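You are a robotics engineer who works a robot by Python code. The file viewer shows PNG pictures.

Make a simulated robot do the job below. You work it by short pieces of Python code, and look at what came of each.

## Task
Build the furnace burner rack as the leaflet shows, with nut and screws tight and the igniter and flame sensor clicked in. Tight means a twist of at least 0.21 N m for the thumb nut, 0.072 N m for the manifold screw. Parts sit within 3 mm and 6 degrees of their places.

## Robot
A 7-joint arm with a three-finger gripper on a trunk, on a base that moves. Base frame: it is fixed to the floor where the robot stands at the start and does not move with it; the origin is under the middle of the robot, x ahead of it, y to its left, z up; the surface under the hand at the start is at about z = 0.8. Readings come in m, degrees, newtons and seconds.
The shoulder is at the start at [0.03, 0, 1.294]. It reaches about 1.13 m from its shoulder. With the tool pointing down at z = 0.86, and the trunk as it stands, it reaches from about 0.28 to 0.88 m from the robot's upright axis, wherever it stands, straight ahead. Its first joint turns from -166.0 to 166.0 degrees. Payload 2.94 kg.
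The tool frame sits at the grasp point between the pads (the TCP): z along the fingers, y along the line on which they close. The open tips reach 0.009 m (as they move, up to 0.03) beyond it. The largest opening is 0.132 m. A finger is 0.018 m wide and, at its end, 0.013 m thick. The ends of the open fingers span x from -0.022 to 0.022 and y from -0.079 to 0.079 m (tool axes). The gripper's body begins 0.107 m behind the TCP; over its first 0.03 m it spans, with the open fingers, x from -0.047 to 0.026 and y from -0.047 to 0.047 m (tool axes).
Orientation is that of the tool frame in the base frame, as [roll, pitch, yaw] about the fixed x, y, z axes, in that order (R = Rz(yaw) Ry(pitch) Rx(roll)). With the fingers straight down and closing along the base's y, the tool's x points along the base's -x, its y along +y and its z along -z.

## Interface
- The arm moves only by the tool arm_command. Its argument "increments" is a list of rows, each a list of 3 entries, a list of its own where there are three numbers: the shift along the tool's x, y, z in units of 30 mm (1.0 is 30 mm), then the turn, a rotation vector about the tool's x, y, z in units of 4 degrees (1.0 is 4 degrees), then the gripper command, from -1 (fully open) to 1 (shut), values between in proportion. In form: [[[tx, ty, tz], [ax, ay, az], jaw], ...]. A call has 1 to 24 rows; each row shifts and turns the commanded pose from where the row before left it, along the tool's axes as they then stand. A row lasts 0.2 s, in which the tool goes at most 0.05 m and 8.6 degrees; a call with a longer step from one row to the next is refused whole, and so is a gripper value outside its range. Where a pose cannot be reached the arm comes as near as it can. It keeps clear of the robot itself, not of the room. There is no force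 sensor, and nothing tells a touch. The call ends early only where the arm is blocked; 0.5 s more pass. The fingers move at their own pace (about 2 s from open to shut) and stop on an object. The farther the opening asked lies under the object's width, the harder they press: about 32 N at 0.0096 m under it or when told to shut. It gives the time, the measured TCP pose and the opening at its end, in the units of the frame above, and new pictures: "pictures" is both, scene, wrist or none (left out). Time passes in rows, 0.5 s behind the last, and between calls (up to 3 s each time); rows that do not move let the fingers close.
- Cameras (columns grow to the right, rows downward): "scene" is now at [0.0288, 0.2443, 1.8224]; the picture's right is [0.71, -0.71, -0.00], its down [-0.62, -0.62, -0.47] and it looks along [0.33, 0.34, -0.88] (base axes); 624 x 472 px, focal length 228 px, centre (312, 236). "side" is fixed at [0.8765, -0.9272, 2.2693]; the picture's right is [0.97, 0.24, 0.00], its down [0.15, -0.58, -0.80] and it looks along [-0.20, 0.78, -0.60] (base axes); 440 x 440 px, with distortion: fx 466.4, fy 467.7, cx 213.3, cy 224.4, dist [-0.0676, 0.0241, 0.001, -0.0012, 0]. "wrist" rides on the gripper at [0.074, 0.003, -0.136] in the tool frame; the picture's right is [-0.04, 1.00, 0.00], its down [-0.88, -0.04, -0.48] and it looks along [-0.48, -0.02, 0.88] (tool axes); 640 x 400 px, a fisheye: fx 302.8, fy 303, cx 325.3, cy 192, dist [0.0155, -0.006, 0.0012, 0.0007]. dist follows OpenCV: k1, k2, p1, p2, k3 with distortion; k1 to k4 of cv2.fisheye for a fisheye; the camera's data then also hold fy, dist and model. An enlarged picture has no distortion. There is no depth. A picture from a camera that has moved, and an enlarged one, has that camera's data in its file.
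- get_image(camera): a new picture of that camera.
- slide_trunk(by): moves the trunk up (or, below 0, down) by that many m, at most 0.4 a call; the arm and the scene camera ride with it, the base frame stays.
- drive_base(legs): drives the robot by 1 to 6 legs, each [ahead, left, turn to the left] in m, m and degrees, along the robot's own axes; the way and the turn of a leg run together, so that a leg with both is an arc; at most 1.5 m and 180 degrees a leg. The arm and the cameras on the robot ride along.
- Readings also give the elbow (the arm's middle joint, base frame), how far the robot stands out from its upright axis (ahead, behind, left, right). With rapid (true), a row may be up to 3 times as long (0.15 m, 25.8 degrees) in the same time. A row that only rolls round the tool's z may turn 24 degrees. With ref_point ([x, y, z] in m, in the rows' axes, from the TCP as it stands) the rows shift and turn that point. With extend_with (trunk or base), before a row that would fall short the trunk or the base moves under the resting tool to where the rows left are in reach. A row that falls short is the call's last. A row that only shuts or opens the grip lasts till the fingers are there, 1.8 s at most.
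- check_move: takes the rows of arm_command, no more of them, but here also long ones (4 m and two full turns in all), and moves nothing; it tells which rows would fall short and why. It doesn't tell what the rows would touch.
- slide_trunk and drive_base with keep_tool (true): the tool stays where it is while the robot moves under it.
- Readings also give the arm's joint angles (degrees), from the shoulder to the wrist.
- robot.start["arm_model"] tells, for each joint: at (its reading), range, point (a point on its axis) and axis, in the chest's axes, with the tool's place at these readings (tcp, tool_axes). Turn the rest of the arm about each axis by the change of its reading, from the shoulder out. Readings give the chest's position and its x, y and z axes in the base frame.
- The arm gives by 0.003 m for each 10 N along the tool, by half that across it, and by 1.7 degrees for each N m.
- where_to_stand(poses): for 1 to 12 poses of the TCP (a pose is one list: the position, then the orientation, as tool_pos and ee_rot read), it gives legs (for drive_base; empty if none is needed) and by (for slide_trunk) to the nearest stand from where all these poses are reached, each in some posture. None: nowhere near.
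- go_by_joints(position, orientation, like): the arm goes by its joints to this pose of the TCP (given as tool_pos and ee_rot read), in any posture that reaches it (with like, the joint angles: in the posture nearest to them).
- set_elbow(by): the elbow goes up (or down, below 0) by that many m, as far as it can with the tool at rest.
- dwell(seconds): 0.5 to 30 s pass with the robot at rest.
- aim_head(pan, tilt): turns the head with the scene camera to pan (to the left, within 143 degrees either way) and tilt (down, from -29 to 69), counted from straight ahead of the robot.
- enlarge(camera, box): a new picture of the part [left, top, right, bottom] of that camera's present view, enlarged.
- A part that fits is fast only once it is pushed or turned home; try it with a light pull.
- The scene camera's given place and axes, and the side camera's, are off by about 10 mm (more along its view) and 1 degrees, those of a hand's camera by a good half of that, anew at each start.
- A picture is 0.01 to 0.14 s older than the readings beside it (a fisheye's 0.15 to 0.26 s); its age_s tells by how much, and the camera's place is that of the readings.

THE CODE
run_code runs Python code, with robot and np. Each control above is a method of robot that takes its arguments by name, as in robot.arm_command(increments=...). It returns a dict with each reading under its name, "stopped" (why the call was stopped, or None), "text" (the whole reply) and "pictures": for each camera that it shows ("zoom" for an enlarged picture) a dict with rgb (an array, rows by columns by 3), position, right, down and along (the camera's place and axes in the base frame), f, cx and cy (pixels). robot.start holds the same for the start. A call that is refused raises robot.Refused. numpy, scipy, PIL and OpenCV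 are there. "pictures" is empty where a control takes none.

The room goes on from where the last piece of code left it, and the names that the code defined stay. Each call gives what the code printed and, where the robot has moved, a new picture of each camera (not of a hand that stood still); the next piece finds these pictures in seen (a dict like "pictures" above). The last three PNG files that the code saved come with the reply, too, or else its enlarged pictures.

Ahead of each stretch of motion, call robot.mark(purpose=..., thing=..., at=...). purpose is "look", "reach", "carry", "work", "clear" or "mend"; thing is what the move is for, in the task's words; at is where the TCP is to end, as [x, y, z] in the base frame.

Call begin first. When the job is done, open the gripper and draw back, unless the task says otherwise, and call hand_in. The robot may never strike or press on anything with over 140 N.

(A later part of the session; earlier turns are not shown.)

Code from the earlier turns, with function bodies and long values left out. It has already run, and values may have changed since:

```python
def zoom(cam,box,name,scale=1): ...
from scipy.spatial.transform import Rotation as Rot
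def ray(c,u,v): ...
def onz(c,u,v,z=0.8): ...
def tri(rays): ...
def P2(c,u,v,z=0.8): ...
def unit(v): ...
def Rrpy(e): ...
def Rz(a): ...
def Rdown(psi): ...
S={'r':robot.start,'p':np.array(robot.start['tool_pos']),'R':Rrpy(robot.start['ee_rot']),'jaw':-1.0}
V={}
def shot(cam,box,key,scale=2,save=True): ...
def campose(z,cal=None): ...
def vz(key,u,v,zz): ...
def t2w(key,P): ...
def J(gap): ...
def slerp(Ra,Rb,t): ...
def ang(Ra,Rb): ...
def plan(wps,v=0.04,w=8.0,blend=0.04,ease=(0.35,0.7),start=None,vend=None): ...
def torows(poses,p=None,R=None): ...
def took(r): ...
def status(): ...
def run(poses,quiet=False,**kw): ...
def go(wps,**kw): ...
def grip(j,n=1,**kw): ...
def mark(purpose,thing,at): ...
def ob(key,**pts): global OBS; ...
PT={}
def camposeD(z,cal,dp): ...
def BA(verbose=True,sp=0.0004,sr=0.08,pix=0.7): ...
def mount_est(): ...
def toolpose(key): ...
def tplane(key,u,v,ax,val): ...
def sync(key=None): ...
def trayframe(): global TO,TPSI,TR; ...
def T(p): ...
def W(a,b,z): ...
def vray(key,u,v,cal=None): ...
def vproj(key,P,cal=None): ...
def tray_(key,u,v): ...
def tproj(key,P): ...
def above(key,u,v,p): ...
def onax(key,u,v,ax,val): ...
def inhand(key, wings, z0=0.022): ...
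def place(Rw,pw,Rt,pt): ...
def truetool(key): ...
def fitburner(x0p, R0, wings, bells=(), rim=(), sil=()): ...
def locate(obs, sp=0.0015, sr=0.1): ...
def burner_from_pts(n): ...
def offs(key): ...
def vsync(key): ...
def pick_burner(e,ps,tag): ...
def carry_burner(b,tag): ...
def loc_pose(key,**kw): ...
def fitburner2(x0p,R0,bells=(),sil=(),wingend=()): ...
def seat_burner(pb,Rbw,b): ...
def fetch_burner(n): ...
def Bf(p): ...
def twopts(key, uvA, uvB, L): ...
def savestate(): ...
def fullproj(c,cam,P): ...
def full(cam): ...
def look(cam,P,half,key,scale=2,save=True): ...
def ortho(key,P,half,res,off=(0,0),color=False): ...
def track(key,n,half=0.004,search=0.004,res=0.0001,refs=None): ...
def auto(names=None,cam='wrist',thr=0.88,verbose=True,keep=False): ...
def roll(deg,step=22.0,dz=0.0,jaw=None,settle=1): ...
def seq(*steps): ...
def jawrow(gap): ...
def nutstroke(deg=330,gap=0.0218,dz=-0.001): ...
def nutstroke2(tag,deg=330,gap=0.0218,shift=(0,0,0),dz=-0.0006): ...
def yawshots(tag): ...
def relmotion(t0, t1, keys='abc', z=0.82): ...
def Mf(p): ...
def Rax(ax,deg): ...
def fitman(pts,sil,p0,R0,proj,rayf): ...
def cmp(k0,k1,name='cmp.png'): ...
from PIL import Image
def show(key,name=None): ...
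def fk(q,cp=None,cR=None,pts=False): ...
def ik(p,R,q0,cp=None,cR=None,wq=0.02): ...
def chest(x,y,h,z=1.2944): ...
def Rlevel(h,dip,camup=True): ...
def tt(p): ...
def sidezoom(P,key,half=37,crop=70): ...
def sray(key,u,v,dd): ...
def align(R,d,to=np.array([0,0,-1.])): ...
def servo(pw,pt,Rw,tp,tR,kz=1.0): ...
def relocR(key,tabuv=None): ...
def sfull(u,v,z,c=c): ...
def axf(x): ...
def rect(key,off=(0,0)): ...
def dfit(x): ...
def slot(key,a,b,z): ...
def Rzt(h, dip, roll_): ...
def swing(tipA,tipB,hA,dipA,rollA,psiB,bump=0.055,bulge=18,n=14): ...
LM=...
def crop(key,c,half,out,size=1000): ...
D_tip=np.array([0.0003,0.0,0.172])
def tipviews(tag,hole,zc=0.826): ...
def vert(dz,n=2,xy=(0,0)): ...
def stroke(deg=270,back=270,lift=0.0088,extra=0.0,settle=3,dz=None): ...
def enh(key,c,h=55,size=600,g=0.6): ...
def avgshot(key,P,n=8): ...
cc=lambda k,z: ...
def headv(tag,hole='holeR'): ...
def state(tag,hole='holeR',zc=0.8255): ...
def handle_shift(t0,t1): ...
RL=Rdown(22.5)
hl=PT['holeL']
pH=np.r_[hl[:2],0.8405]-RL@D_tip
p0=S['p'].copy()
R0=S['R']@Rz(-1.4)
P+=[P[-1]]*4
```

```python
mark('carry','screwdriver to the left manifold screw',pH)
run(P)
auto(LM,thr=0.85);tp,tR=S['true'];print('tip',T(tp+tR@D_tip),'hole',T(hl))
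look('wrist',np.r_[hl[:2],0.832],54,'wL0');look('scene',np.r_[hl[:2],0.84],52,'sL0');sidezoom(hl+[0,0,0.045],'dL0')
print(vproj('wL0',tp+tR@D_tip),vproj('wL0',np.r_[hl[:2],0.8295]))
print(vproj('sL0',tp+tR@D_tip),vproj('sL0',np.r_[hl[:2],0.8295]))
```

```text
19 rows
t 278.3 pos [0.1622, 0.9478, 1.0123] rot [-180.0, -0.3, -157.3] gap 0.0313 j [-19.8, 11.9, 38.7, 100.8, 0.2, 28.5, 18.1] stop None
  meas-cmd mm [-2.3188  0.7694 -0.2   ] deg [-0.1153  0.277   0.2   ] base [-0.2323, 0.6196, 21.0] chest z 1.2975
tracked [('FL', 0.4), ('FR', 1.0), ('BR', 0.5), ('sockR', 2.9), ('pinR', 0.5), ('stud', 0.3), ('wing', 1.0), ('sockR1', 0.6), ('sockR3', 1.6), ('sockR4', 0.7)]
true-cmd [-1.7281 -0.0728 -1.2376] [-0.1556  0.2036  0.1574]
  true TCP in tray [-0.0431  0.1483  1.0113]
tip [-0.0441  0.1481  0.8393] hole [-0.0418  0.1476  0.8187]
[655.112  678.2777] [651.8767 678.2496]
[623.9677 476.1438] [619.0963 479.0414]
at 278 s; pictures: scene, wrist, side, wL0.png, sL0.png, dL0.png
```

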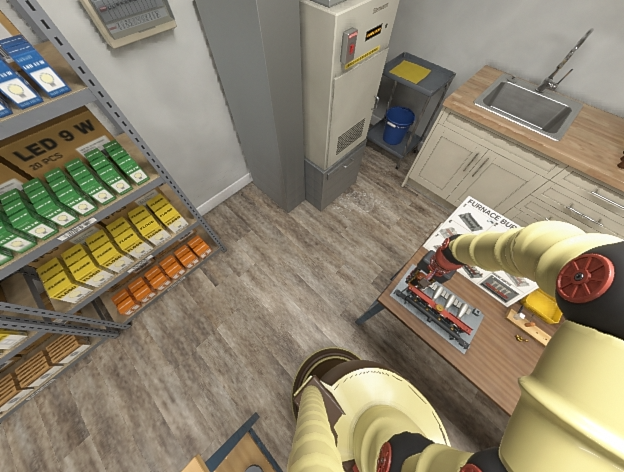

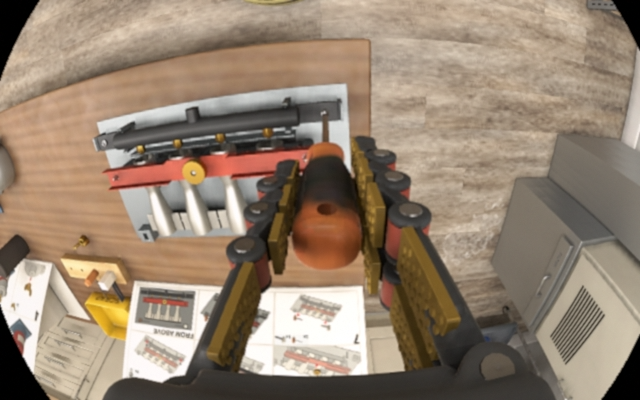

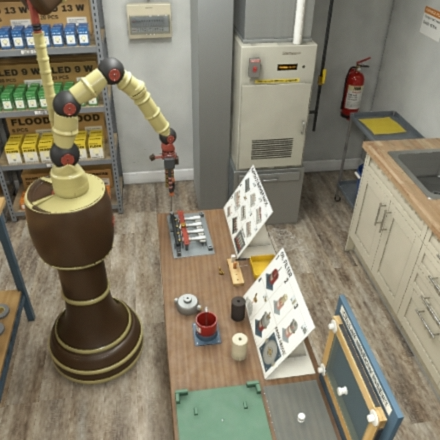

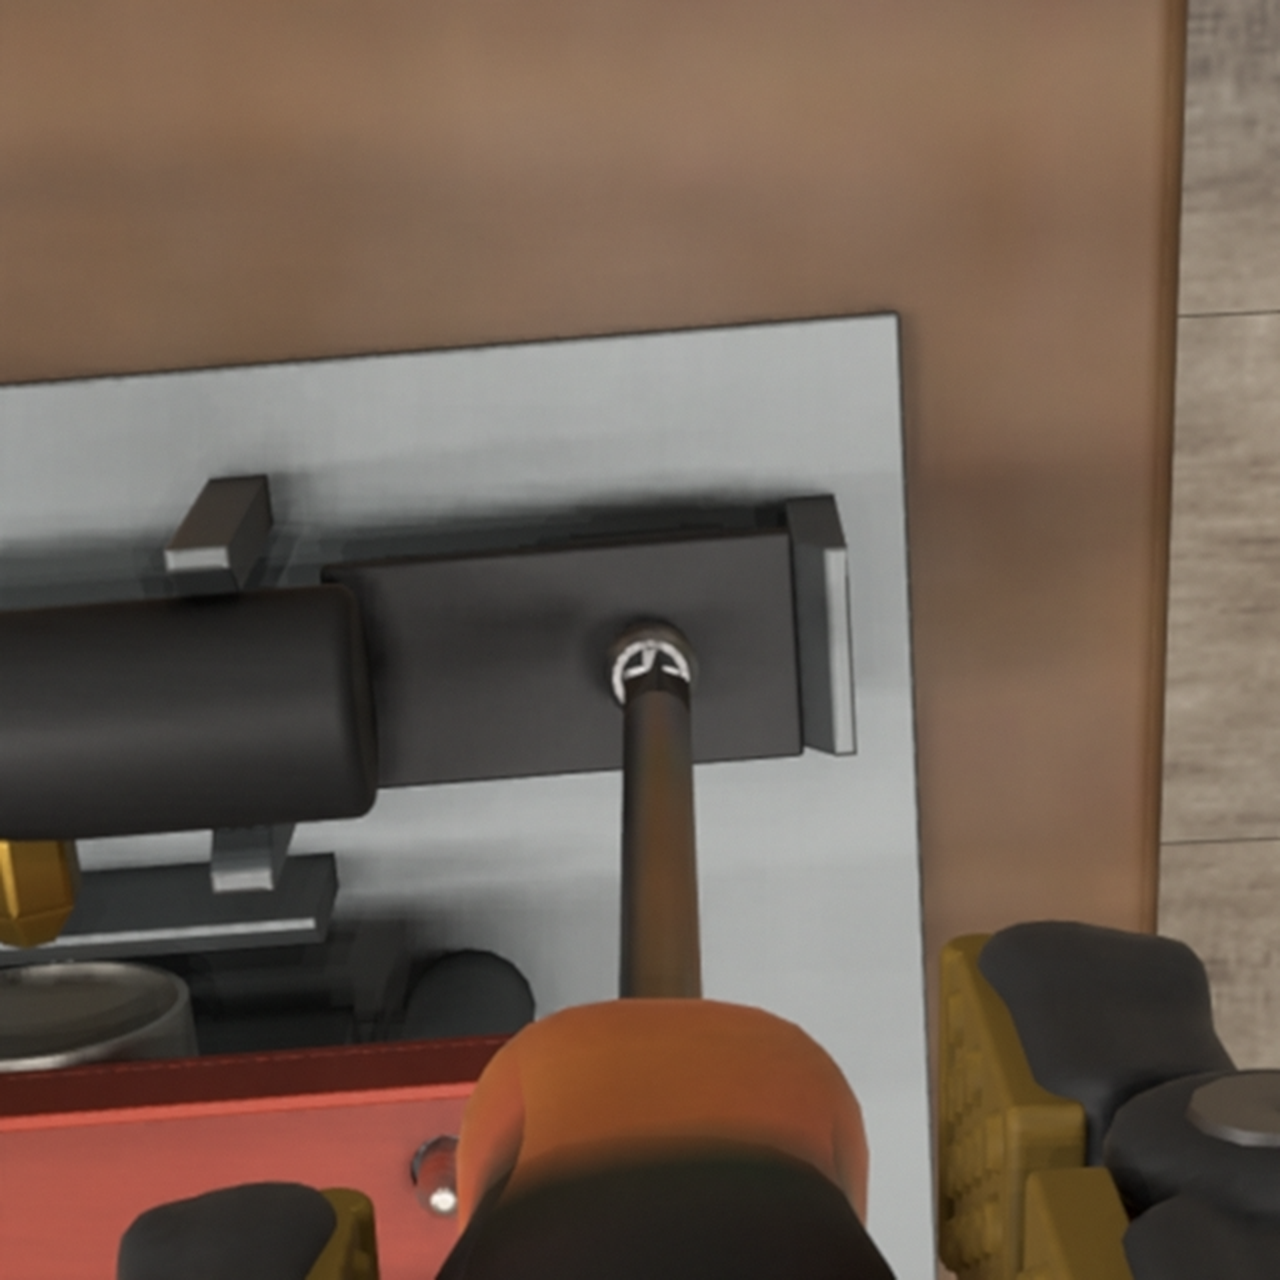

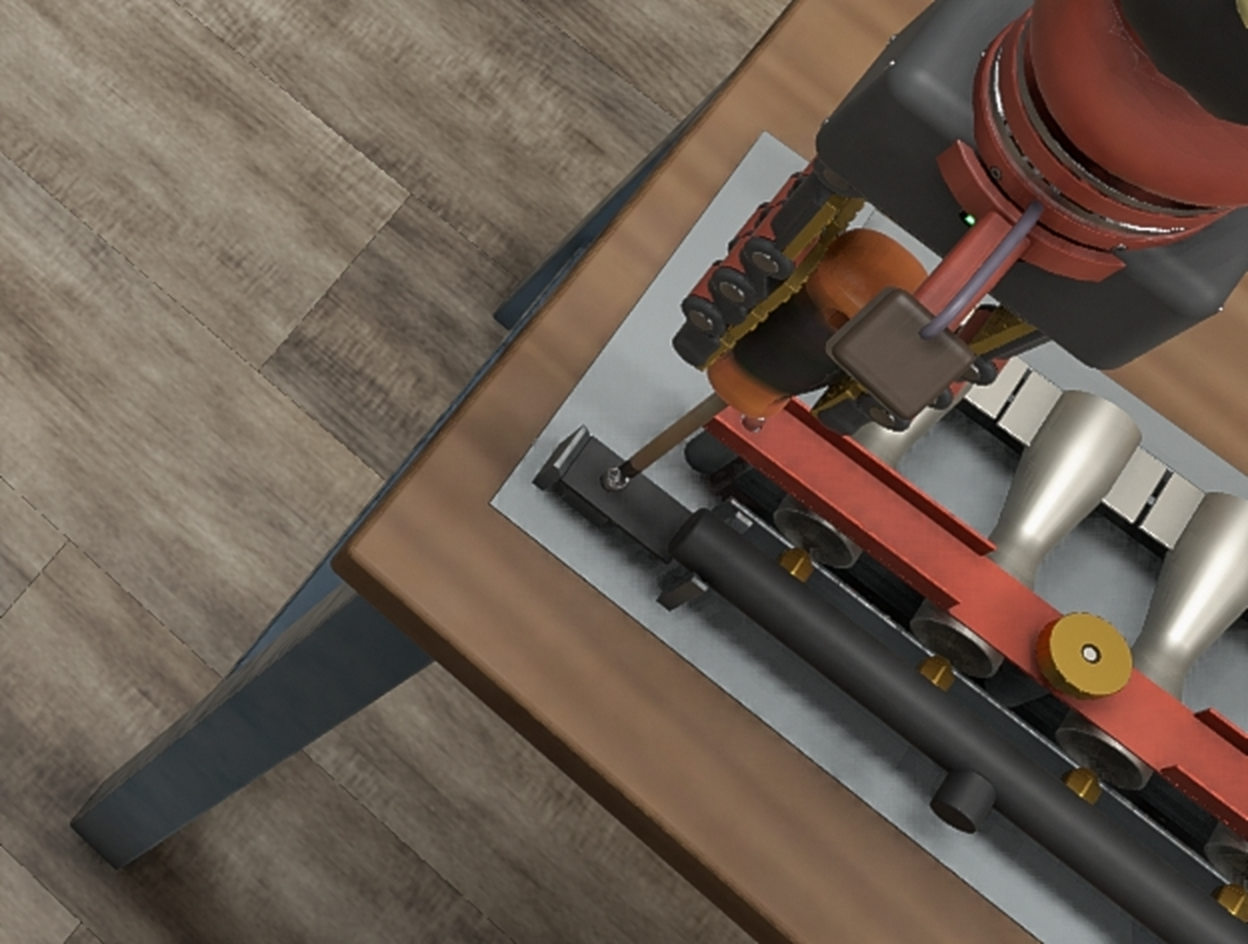

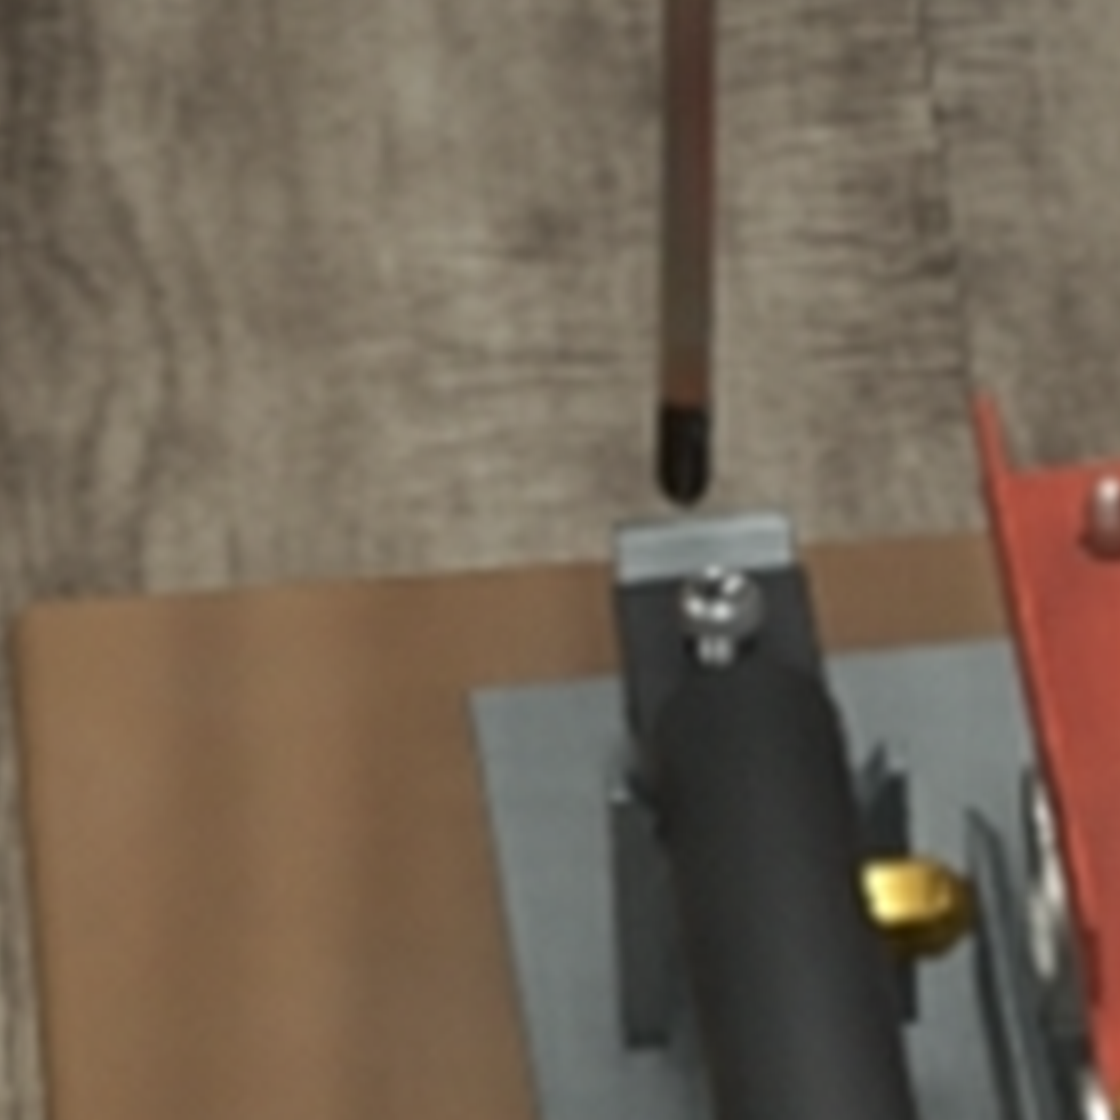

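```python
avgshot('wL0',np.r_[hl[:2],0.832],n=6)
a=enh('wL0',(653,675),h=60,size=900,g=0.5)
b=enh('sL0',(622,474),h=40,size=900,g=0.6)
Image.fromarray(np.hstack([a,b])).save('cmp.png')
for dz in (0,0.001):
  for da,db in ((0,0),(0.001,0),(0,0.001)):
    q=W(-0.0418+da,0.1476+db,0.8295+dz);print(da,db,dz,vproj('wL0',q),vproj('sL0',q),vproj('dL0',q)-V['dL0']['off'])
q=tp+tR@D_tip;print('tip',vproj('wL0',q),vproj('sL0',q),vproj('dL0',q)-V['dL0']['off'])
```

```text
frame noise 2.2585919028641546
0 0 0 [651.7077 678.0021] [619.0943 479.1184] [577.6743 811.6418]
0.001 0 0 [652.505  688.4531] [620.5563 477.0746] [586.646  810.6464]
0 0.001 0 [662.1274 677.2074] [616.7148 477.2718] [576.6502 806.4616]
0 0 0.001 [651.6896 680.5684] [620.0621 478.4264] [577.1632 804.3425]
0.001 0 0.001 [652.4892 691.0449] [621.5251 476.3811] [586.1371 803.3474]
0 0.001 0.001 [662.1386 679.7718] [617.6803 476.5784] [576.1391 799.1635]
tip [655.112  678.2777] [623.9677 476.1438] [551.2528 739.8719]
at 278 s; pictures: cmp.png
```

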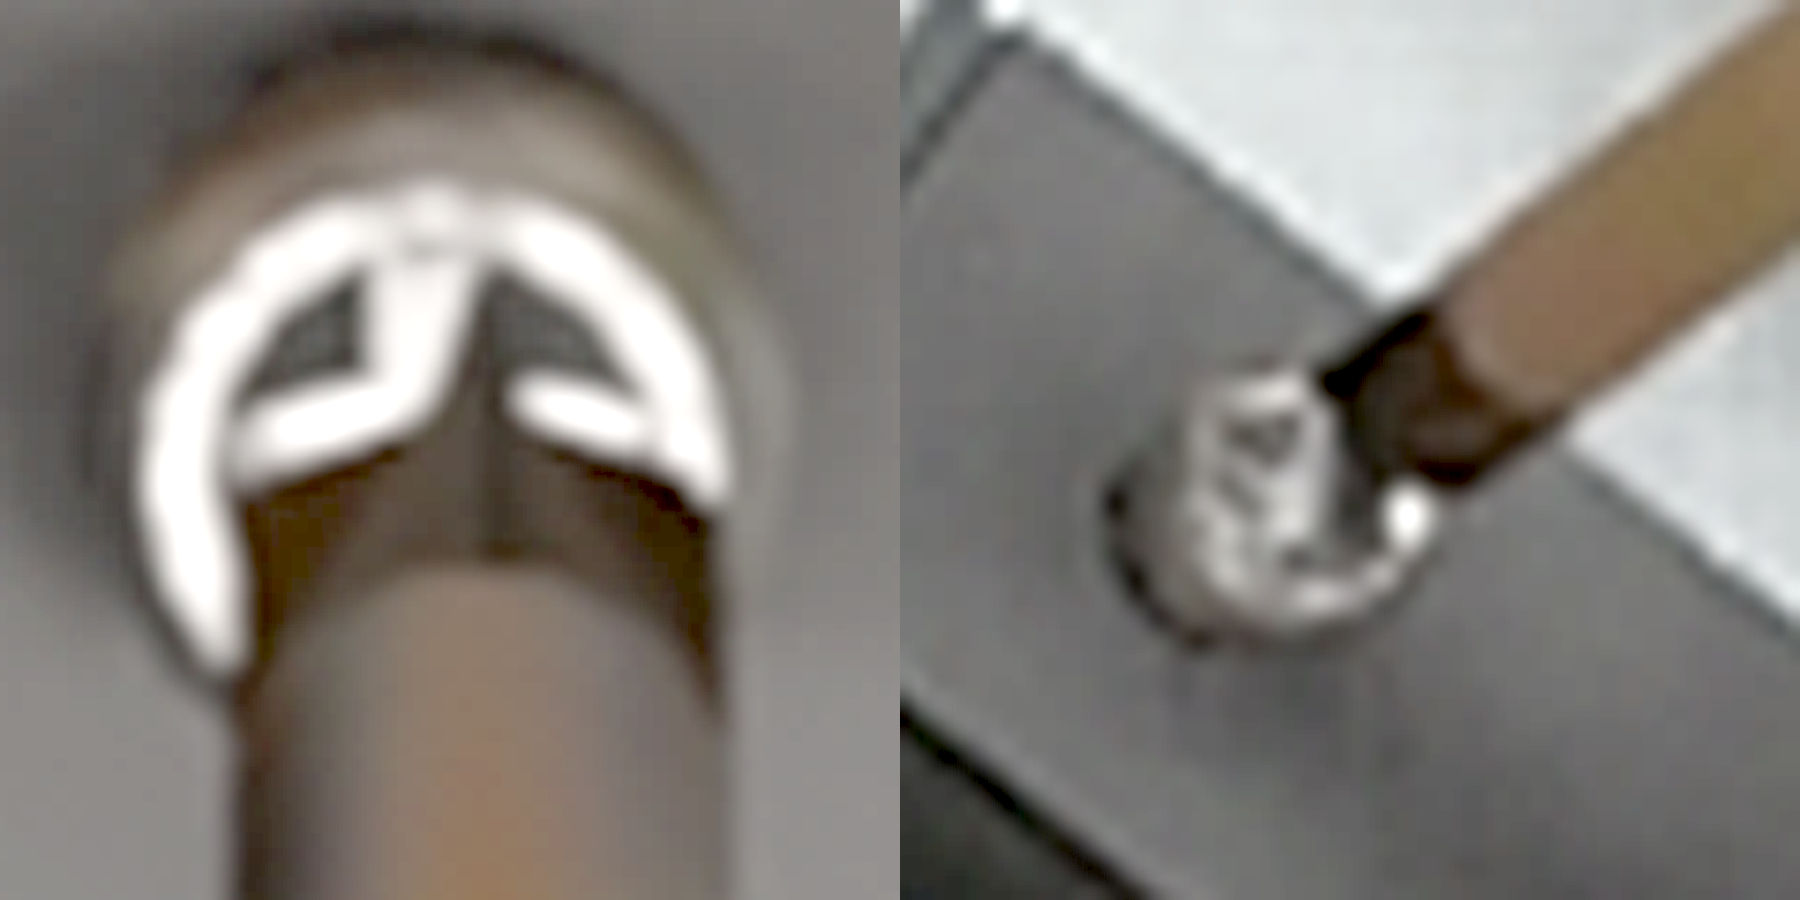

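```python
d=TR@np.array([0.0031,-0.0008,0])
mark('reach','left manifold screw',S['p']+d+[0,0,-0.0065])
run(seq(lambda:vert(-0.0065,n=2,xy=d[:2]),lambda:vert(0,n=3)))
auto(LM,thr=0.85,verbose=False);tp,tR=S['true'];print('tip',T(tp+tR@D_tip))
def Lviews(tag,zc=0.8295):
    c=np.r_[hl[:2],zc]
    avgshot('w'+tag,c,n=5);look('scene',c,52,'s'+tag,save=False);sidezoom(hl+[0,0,0.045],'d'+tag)
    a=enh('w'+tag,vproj('w'+tag,c).round().astype(int),h=60,size=600,g=0.55)
    b=enh('s'+tag,vproj('s'+tag,c).round().astype(int),h=40,size=600,g=0.6)
    s=np.asarray(Image.open('d'+tag+'.png').crop((560,440,860,740)).resize((600,600),Image.LANCZOS))
    import os;os.remove('d'+tag+'.png')
    Image.fromarray(np.hstack([a,b,s])).save('t'+tag+'.png')
Lviews('L1')
```

```text
5 rows
t 279.6 pos [0.1656, 0.9463, 1.0064] rot [-180.0, -0.3, -157.3] gap 0.0313 j [-19.5, 12.7, 38.9, 100.2, 0.2, 28.1, 17.8] stop None
  meas-cmd mm [-2.0666 -1.3154  0.4   ] deg [-0.1153  0.277   0.2   ] base [-0.2323, 0.6196, 21.0] chest z 1.2975
true-cmd [-1.7715 -1.1416 -0.0598] [-0.154   0.2496  0.119 ]
  true TCP in tray [-0.0405  0.1465  1.0059]
tip [-0.0416  0.1464  0.8339]
frame noise 3.285957064942866
at 280 s; pictures: scene, wrist, side, tL1.png
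```

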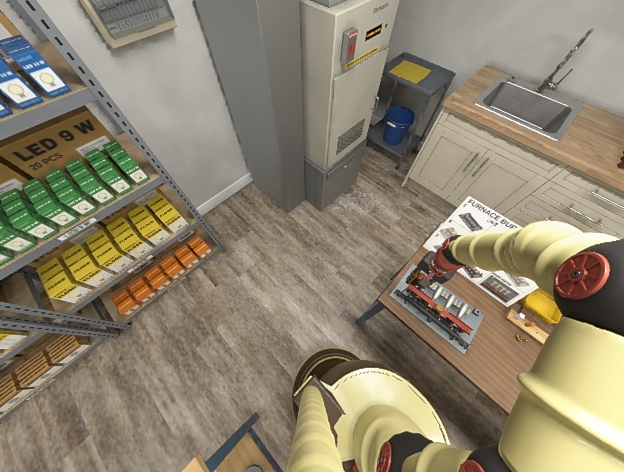

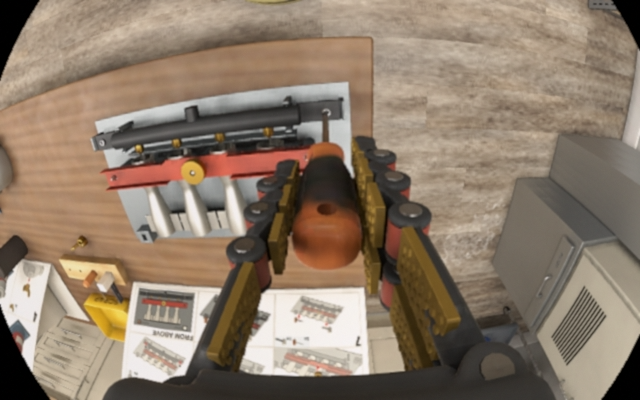

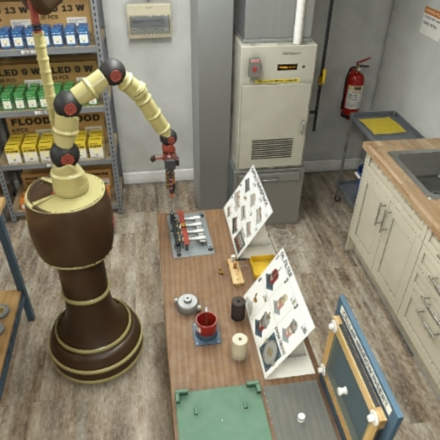

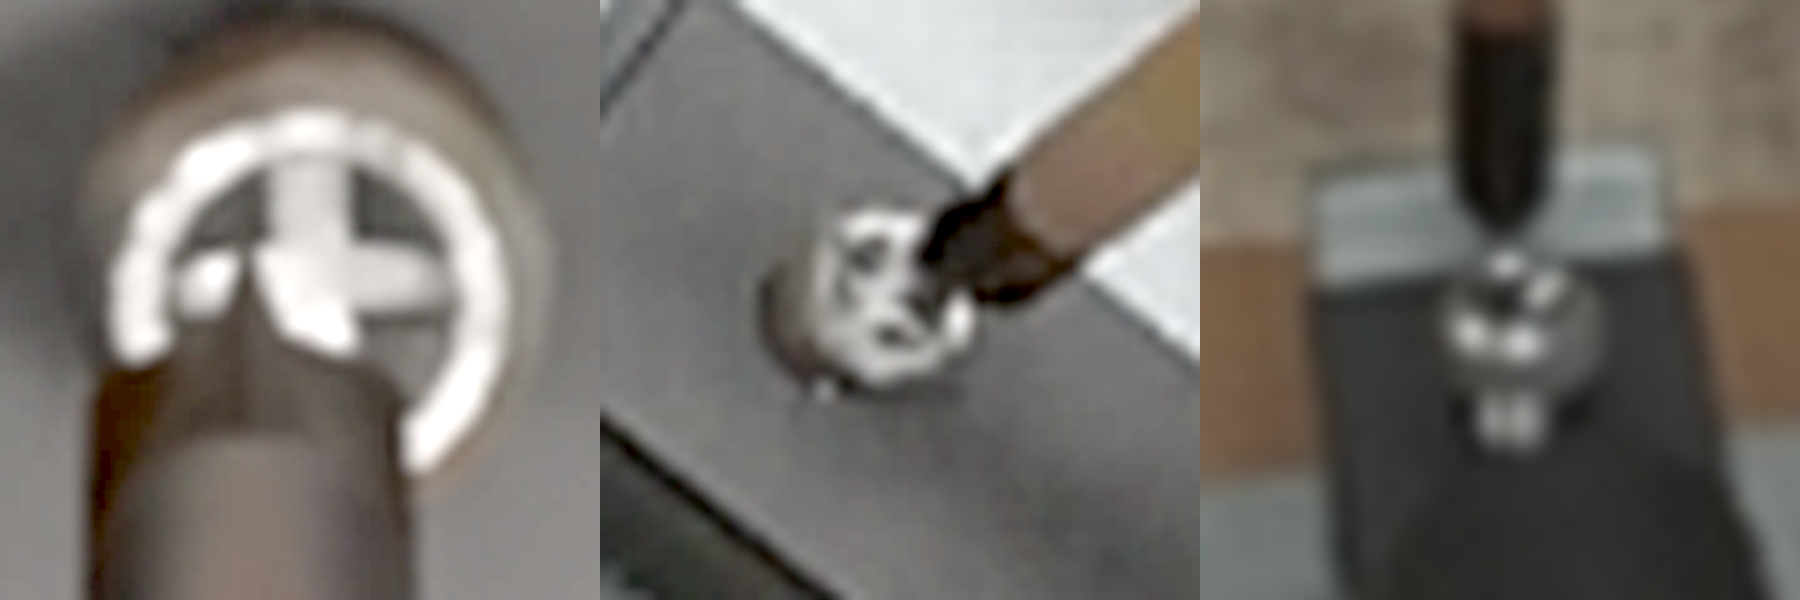

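```python
d=TR@np.array([0.0007,0.0011,0])
mark('reach','left manifold screw',S['p']+d+[0,0,-0.0085])
run(seq(lambda:vert(-0.002,n=1,xy=d[:2]),lambda:vert(-0.0065,n=3),lambda:vert(0,n=3)))
auto(LM,thr=0.85,verbose=False);tp,tR=S['true'];print('tip',T(tp+tR@D_tip),'cmd tip',T(S['p']+S['R']@D_tip))
Lviews('L2')
```

```text
7 rows
t 281.4 pos [0.1659, 0.9489, 0.9977] rot [-179.8, -0.3, -157.4] gap 0.0313 j [-19.7, 13.7, 39.2, 99.6, -0.1, 27.5, 18.2] stop None
  meas-cmd mm [-1.9362 -0.0081  0.2   ] deg [-0.2998  0.2004  0.1005] base [-0.2323, 0.6196, 21.0] chest z 1.2975
true-cmd [-1.7692 -0.5206 -0.1556] [-0.3217  0.1312  0.1368]
  true TCP in tray [-0.0395  0.1482  0.9973]
tip [-0.0406  0.1475  0.8253] cmd tip [-0.038   0.1479  0.8255]
frame noise 2.205350330876911
at 281 s; pictures: scene, wrist, side, tL2.png
```

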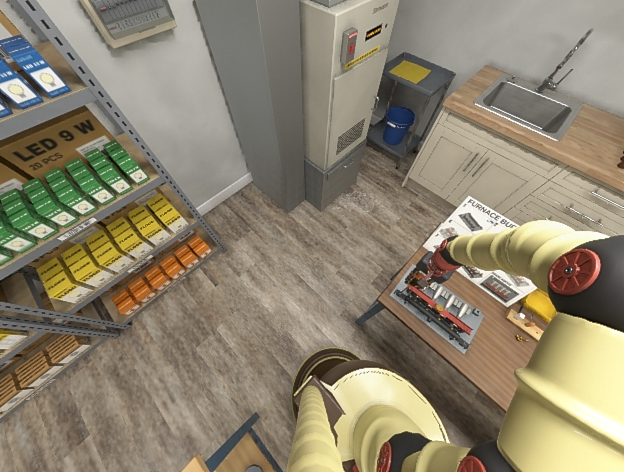

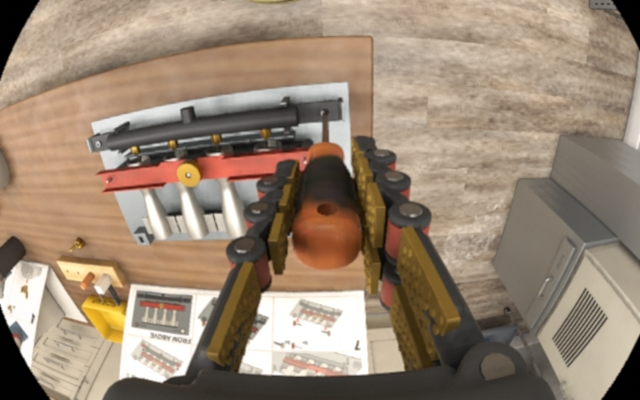

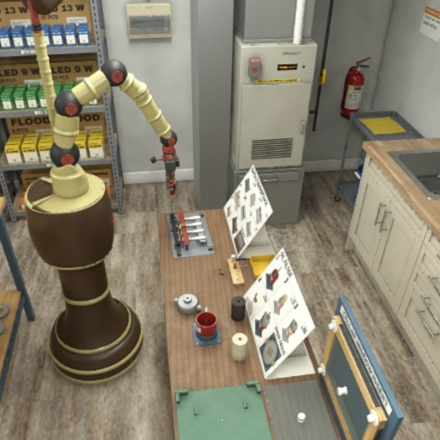

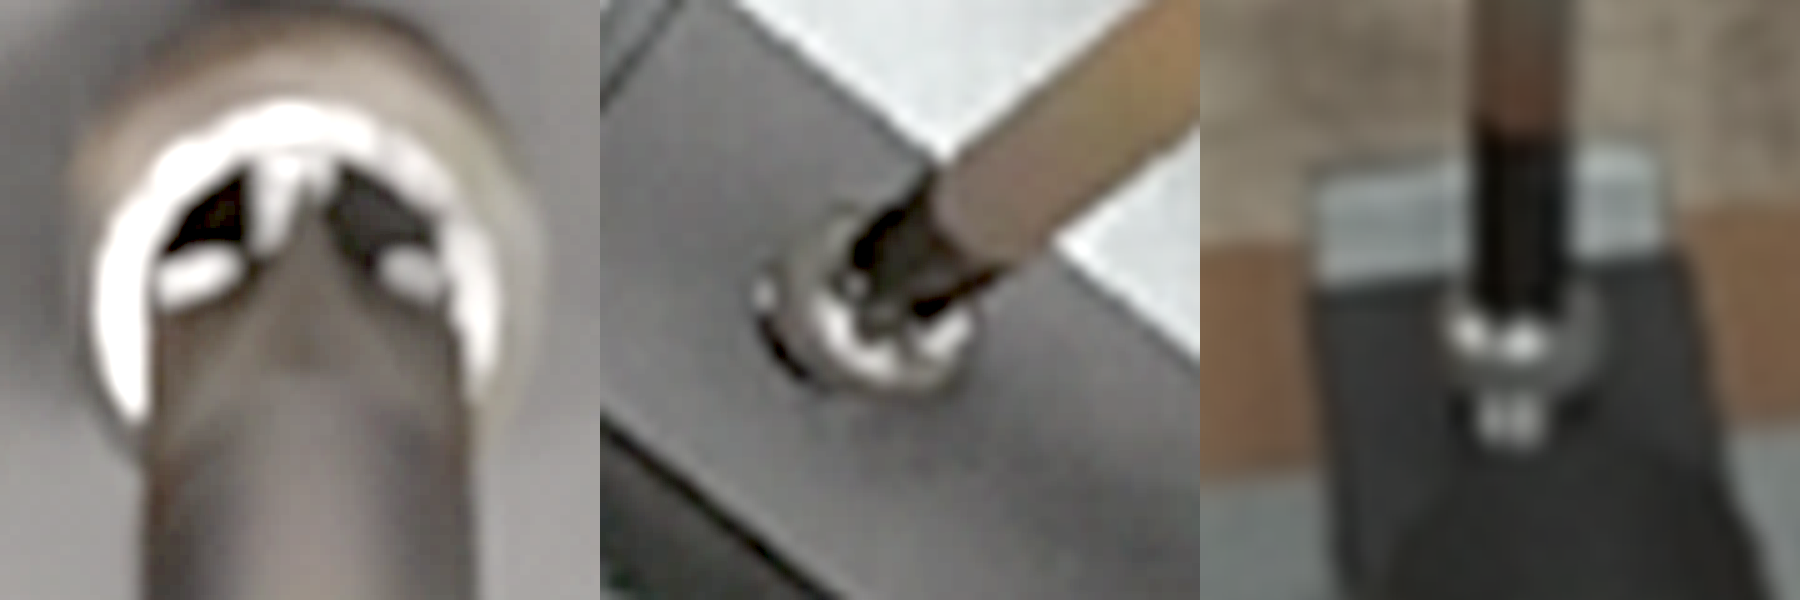

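```python
mark('work','left manifold screw',S['p']+[0,0,-0.003])
run(seq(lambda:vert(-0.003,n=2),lambda:roll(128,step=23.7,dz=-0.0003,settle=3)))
TOT=128
def Lstate(tag):
    auto(LM,thr=0.85,verbose=False);tp,tR=S['true'];print('TOT',TOT,'tip',T(tp+tR@D_tip),'cmd tip',T(S['p']+S['R']@D_tip))
    Lviews(tag)
Lstate('L3')
```

```text
12 rows
t 283.9 pos [0.1649, 0.9497, 0.9974] rot [-179.7, 0.8, 74.6] gap 0.0313 j [-19.8, 14.1, 39.1, 99.1, -0.2, 28.2, 146.4] stop None
  meas-cmd mm [-2.9362  0.7919  3.2   ] deg [-0.6912  0.5023  0.0979] base [-0.2323, 0.6196, 21.0] chest z 1.2962
true-cmd [-1.8125  0.9436  3.1736] [-0.537   0.4599  0.2041]
  true TCP in tray [-0.0389  0.1495  0.9974]
TOT 128 tip [-0.0407  0.1489  0.8254] cmd tip [-0.0375  0.1481  0.8222]
frame noise 1.85323356056761
at 284 s; pictures: scene, wrist, side, tL3.png
```

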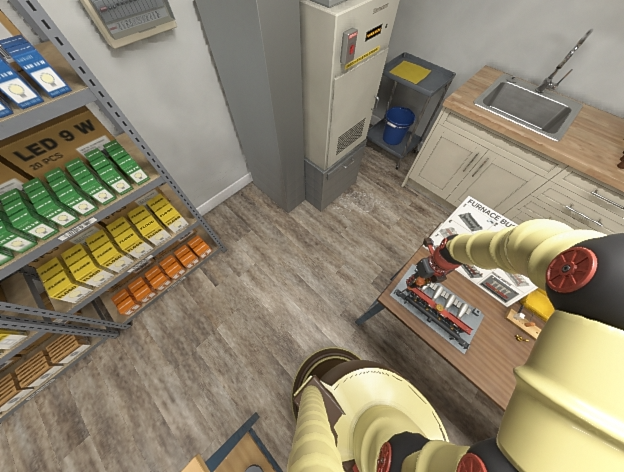

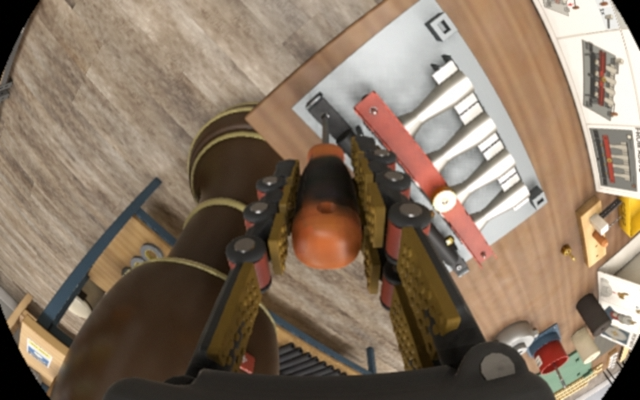

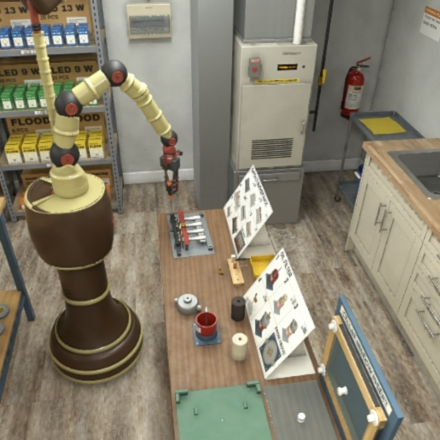

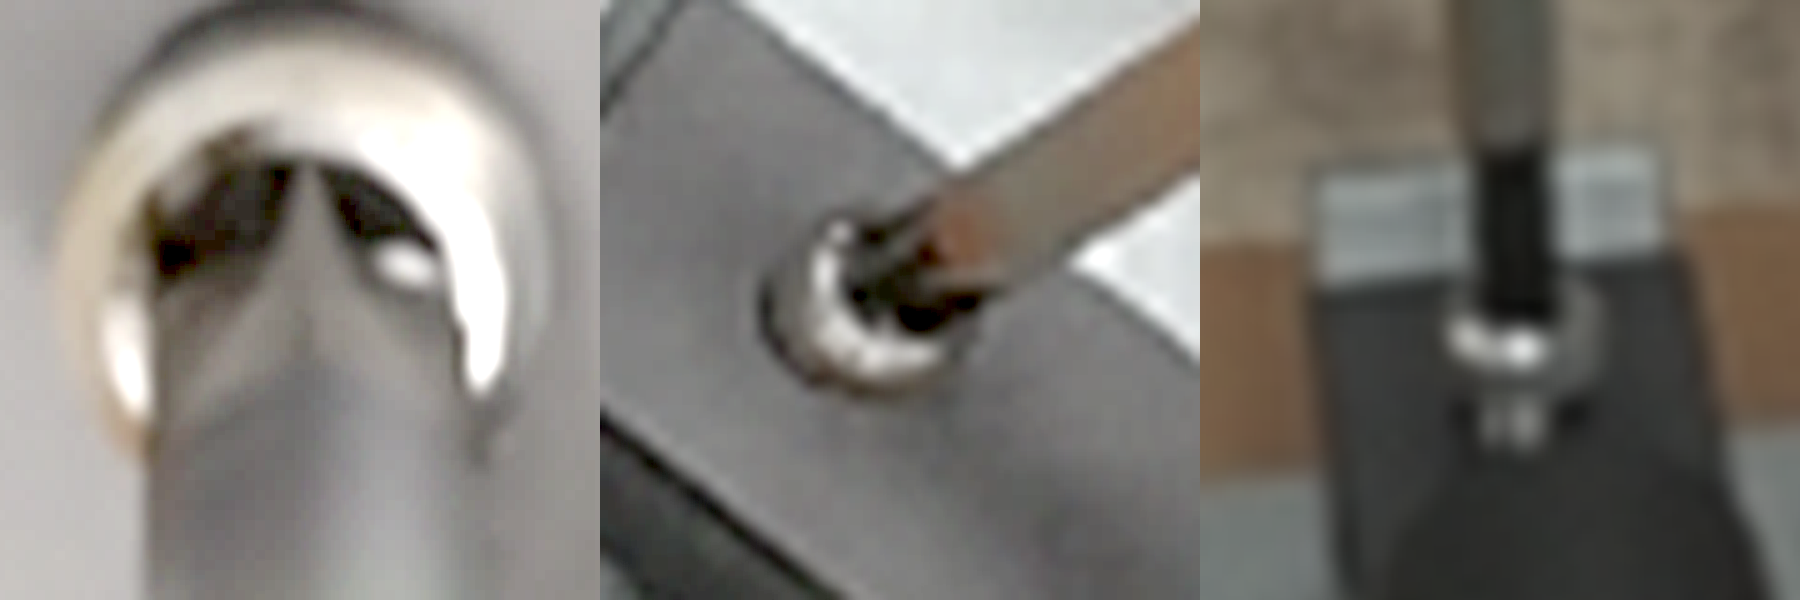

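```python
d=TR@np.array([-0.0010,-0.0004,0])
run(seq(lambda:vert(0.0095,xy=d[:2]),lambda:roll(-270,step=23.7,settle=3)))
Lstate('L4')
```

```text
18 rows
t 287.6 pos [0.1651, 0.9486, 1.005] rot [179.8, -0.2, -15.7] gap 0.0313 j [-19.8, 12.7, 39.3, 100.1, -0.3, 27.8, -123.2] stop None
  meas-cmd mm [-1.9989  0.4769  1.3   ] deg [-0.2464 -0.1388 -0.2003] base [-0.2323, 0.6196, 21.0] chest z 1.2966
true-cmd [-2.0433  0.0161  0.9789] [-0.2342 -0.0639 -0.1157]
  true TCP in tray [-0.0405  0.1484  1.0047]
TOT 128 tip [-0.0404  0.1475  0.8327] cmd tip [-0.0384  0.1473  0.8317]
frame noise 1.0845189095093208
at 288 s; pictures: scene, wrist, side, tL4.png
```

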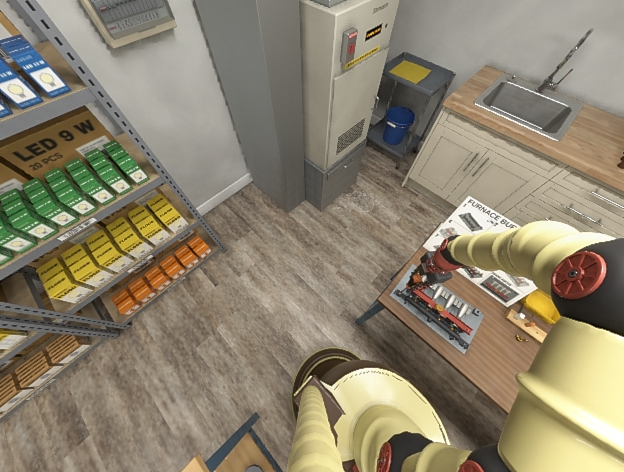

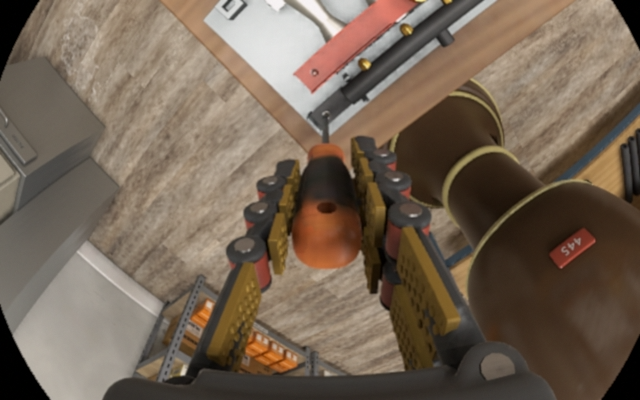

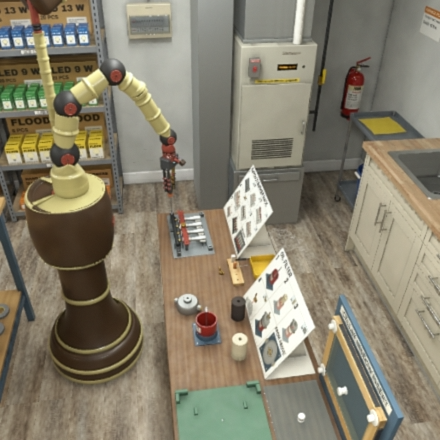

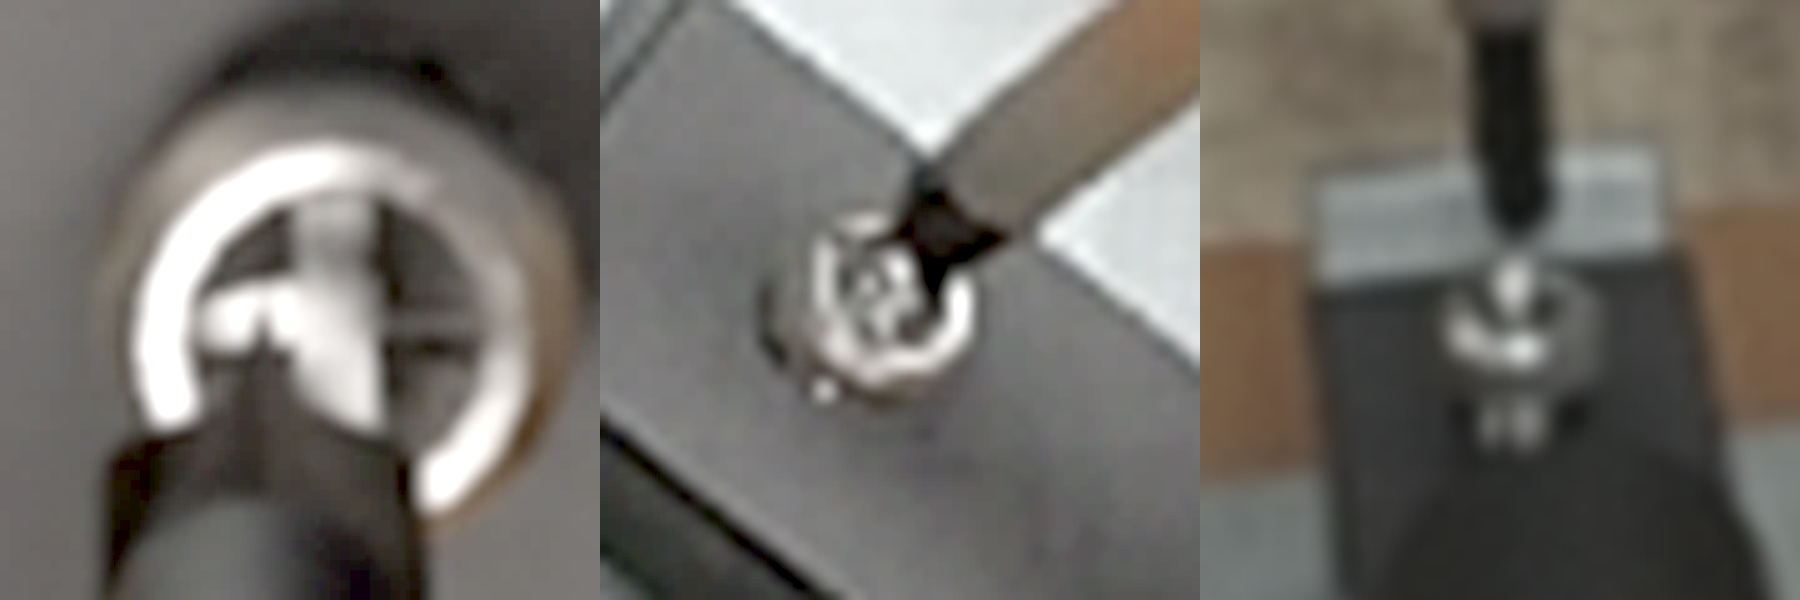

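```python
d=TR@np.array([-0.0004,-0.0010,0])
run(seq(lambda:vert(-0.001,n=1,xy=d[:2]),lambda:vert(-0.0085,n=3),lambda:roll(270,step=23.7,dz=-0.0006,settle=3)))
TOT+=270
Lstate('L5')
```

```text
20 rows
t 291.7 pos [0.1646, 0.9475, 0.9963] rot [-179.8, 0.5, 74.8] gap 0.0313 j [-19.6, 13.3, 40.2, 99.0, 0.1, 27.8, 145.9] stop None
  meas-cmd mm [-2.5589  0.4523  2.7   ] deg [-0.4292  0.3252  0.2991] base [-0.2323, 0.6196, 21.0] chest z 1.2961
true-cmd [-2.0224  0.8164  2.991 ] [-0.2647  0.3889  0.2472]
  true TCP in tray [-0.0406  0.1481  0.9966]
TOT 398 tip [-0.0418  0.1481  0.8246] cmd tip [-0.0389  0.1467  0.8216]
frame noise 1.6868122128136531
at 292 s; pictures: scene, wrist, side, tL5.png
```

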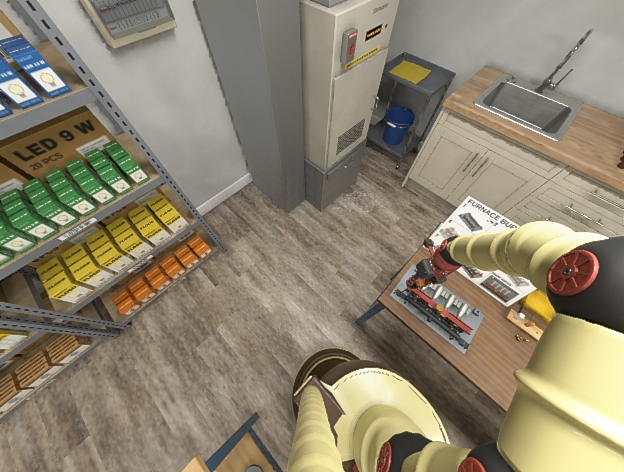

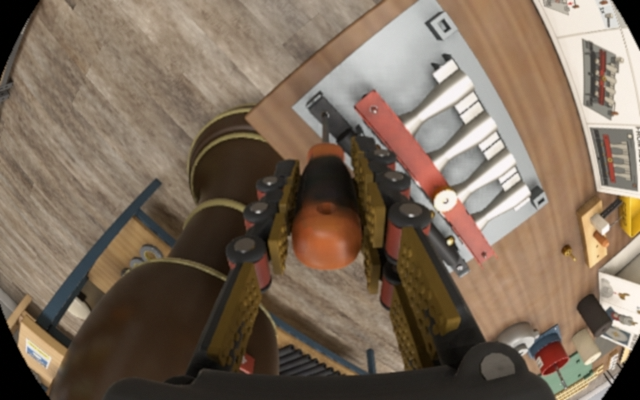

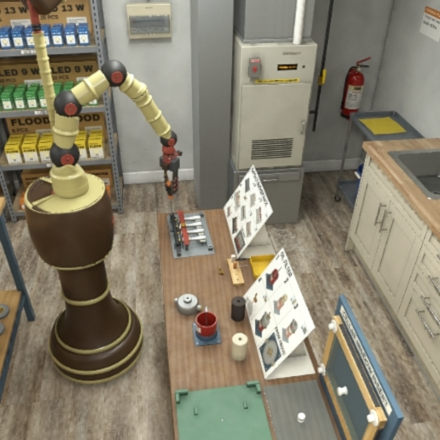

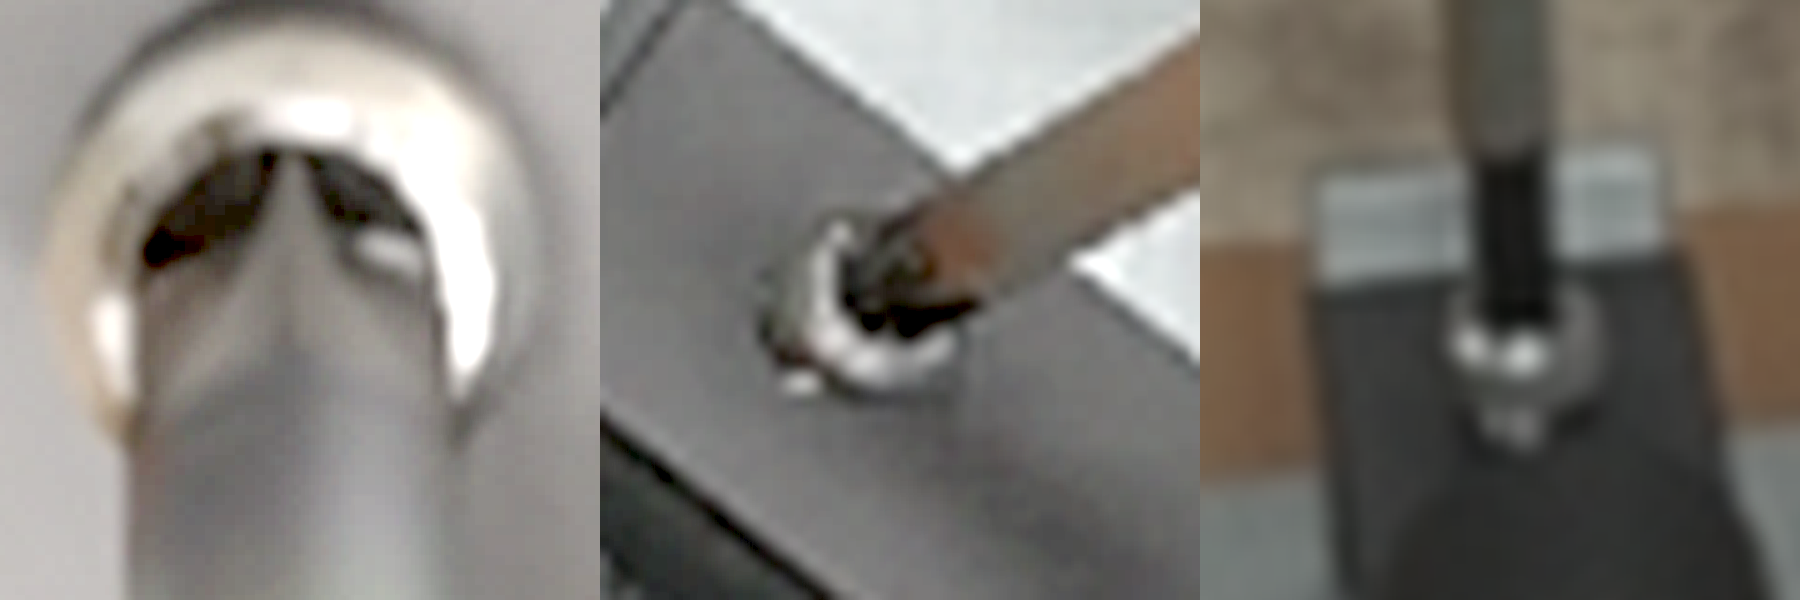

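```python
def lag():
    R=Rrpy(S['r']['ee_rot']);return np.degrees(Rot.from_matrix(R@S['R'].T).as_rotvec())[2]
for i in range(2):
    stroke(lift=0.009,dz=-0.0006);TOT+=270
    auto(LM,thr=0.85,verbose=False);tp,tR=S['true'];print('TOT',TOT,'tip',T(tp+tR@D_tip),'lag',lag())
    if lag()>0.7 or (S['r']['tool_pos'][2]-S['p'][2])>0.005: break
Lviews('L6')
```

```text
34 rows
t 298.9 pos [0.1643, 0.9461, 0.9965] rot [-179.9, 0.2, 74.7] gap 0.0313 j [-19.6, 12.8, 40.8, 98.8, 0.0, 27.4, 146.0] stop None
  meas-cmd mm [-2.8589 -0.9477  3.5   ] deg [-0.1663  0.1495  0.1998] base [-0.2323, 0.6196, 21.0] chest z 1.2961
true-cmd [-2.6565  0.7042  3.0316] [-0.1639  0.1388  0.1399]
  true TCP in tray [-0.0412  0.1483  0.996 ]
TOT 668 tip [-0.0416  0.1482  0.824 ] lag 0.19982521322698701
34 rows
t 306.6 pos [0.1631, 0.9478, 0.9967] rot [-179.7, 0.2, 74.6] gap 0.0313 j [-19.6, 13.5, 39.8, 99.5, 0.1, 27.3, 146.0] stop None
  meas-cmd mm [-4.0589  0.7523  4.3   ] deg [-0.1129  0.3424  0.0995] base [-0.2323, 0.6196, 21.0] chest z 1.2961
true-cmd [-2.0669  0.4899  3.0966] [-0.0614  0.3437  0.115 ]
  true TCP in tray [-0.0407  0.1478  0.9955]
TOT 938 tip [-0.0416  0.1483  0.8235] lag 0.0994760712228656
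frame noise 1.3121149180448743
at 307 s; pictures: scene, wrist, side, tL6.png
```

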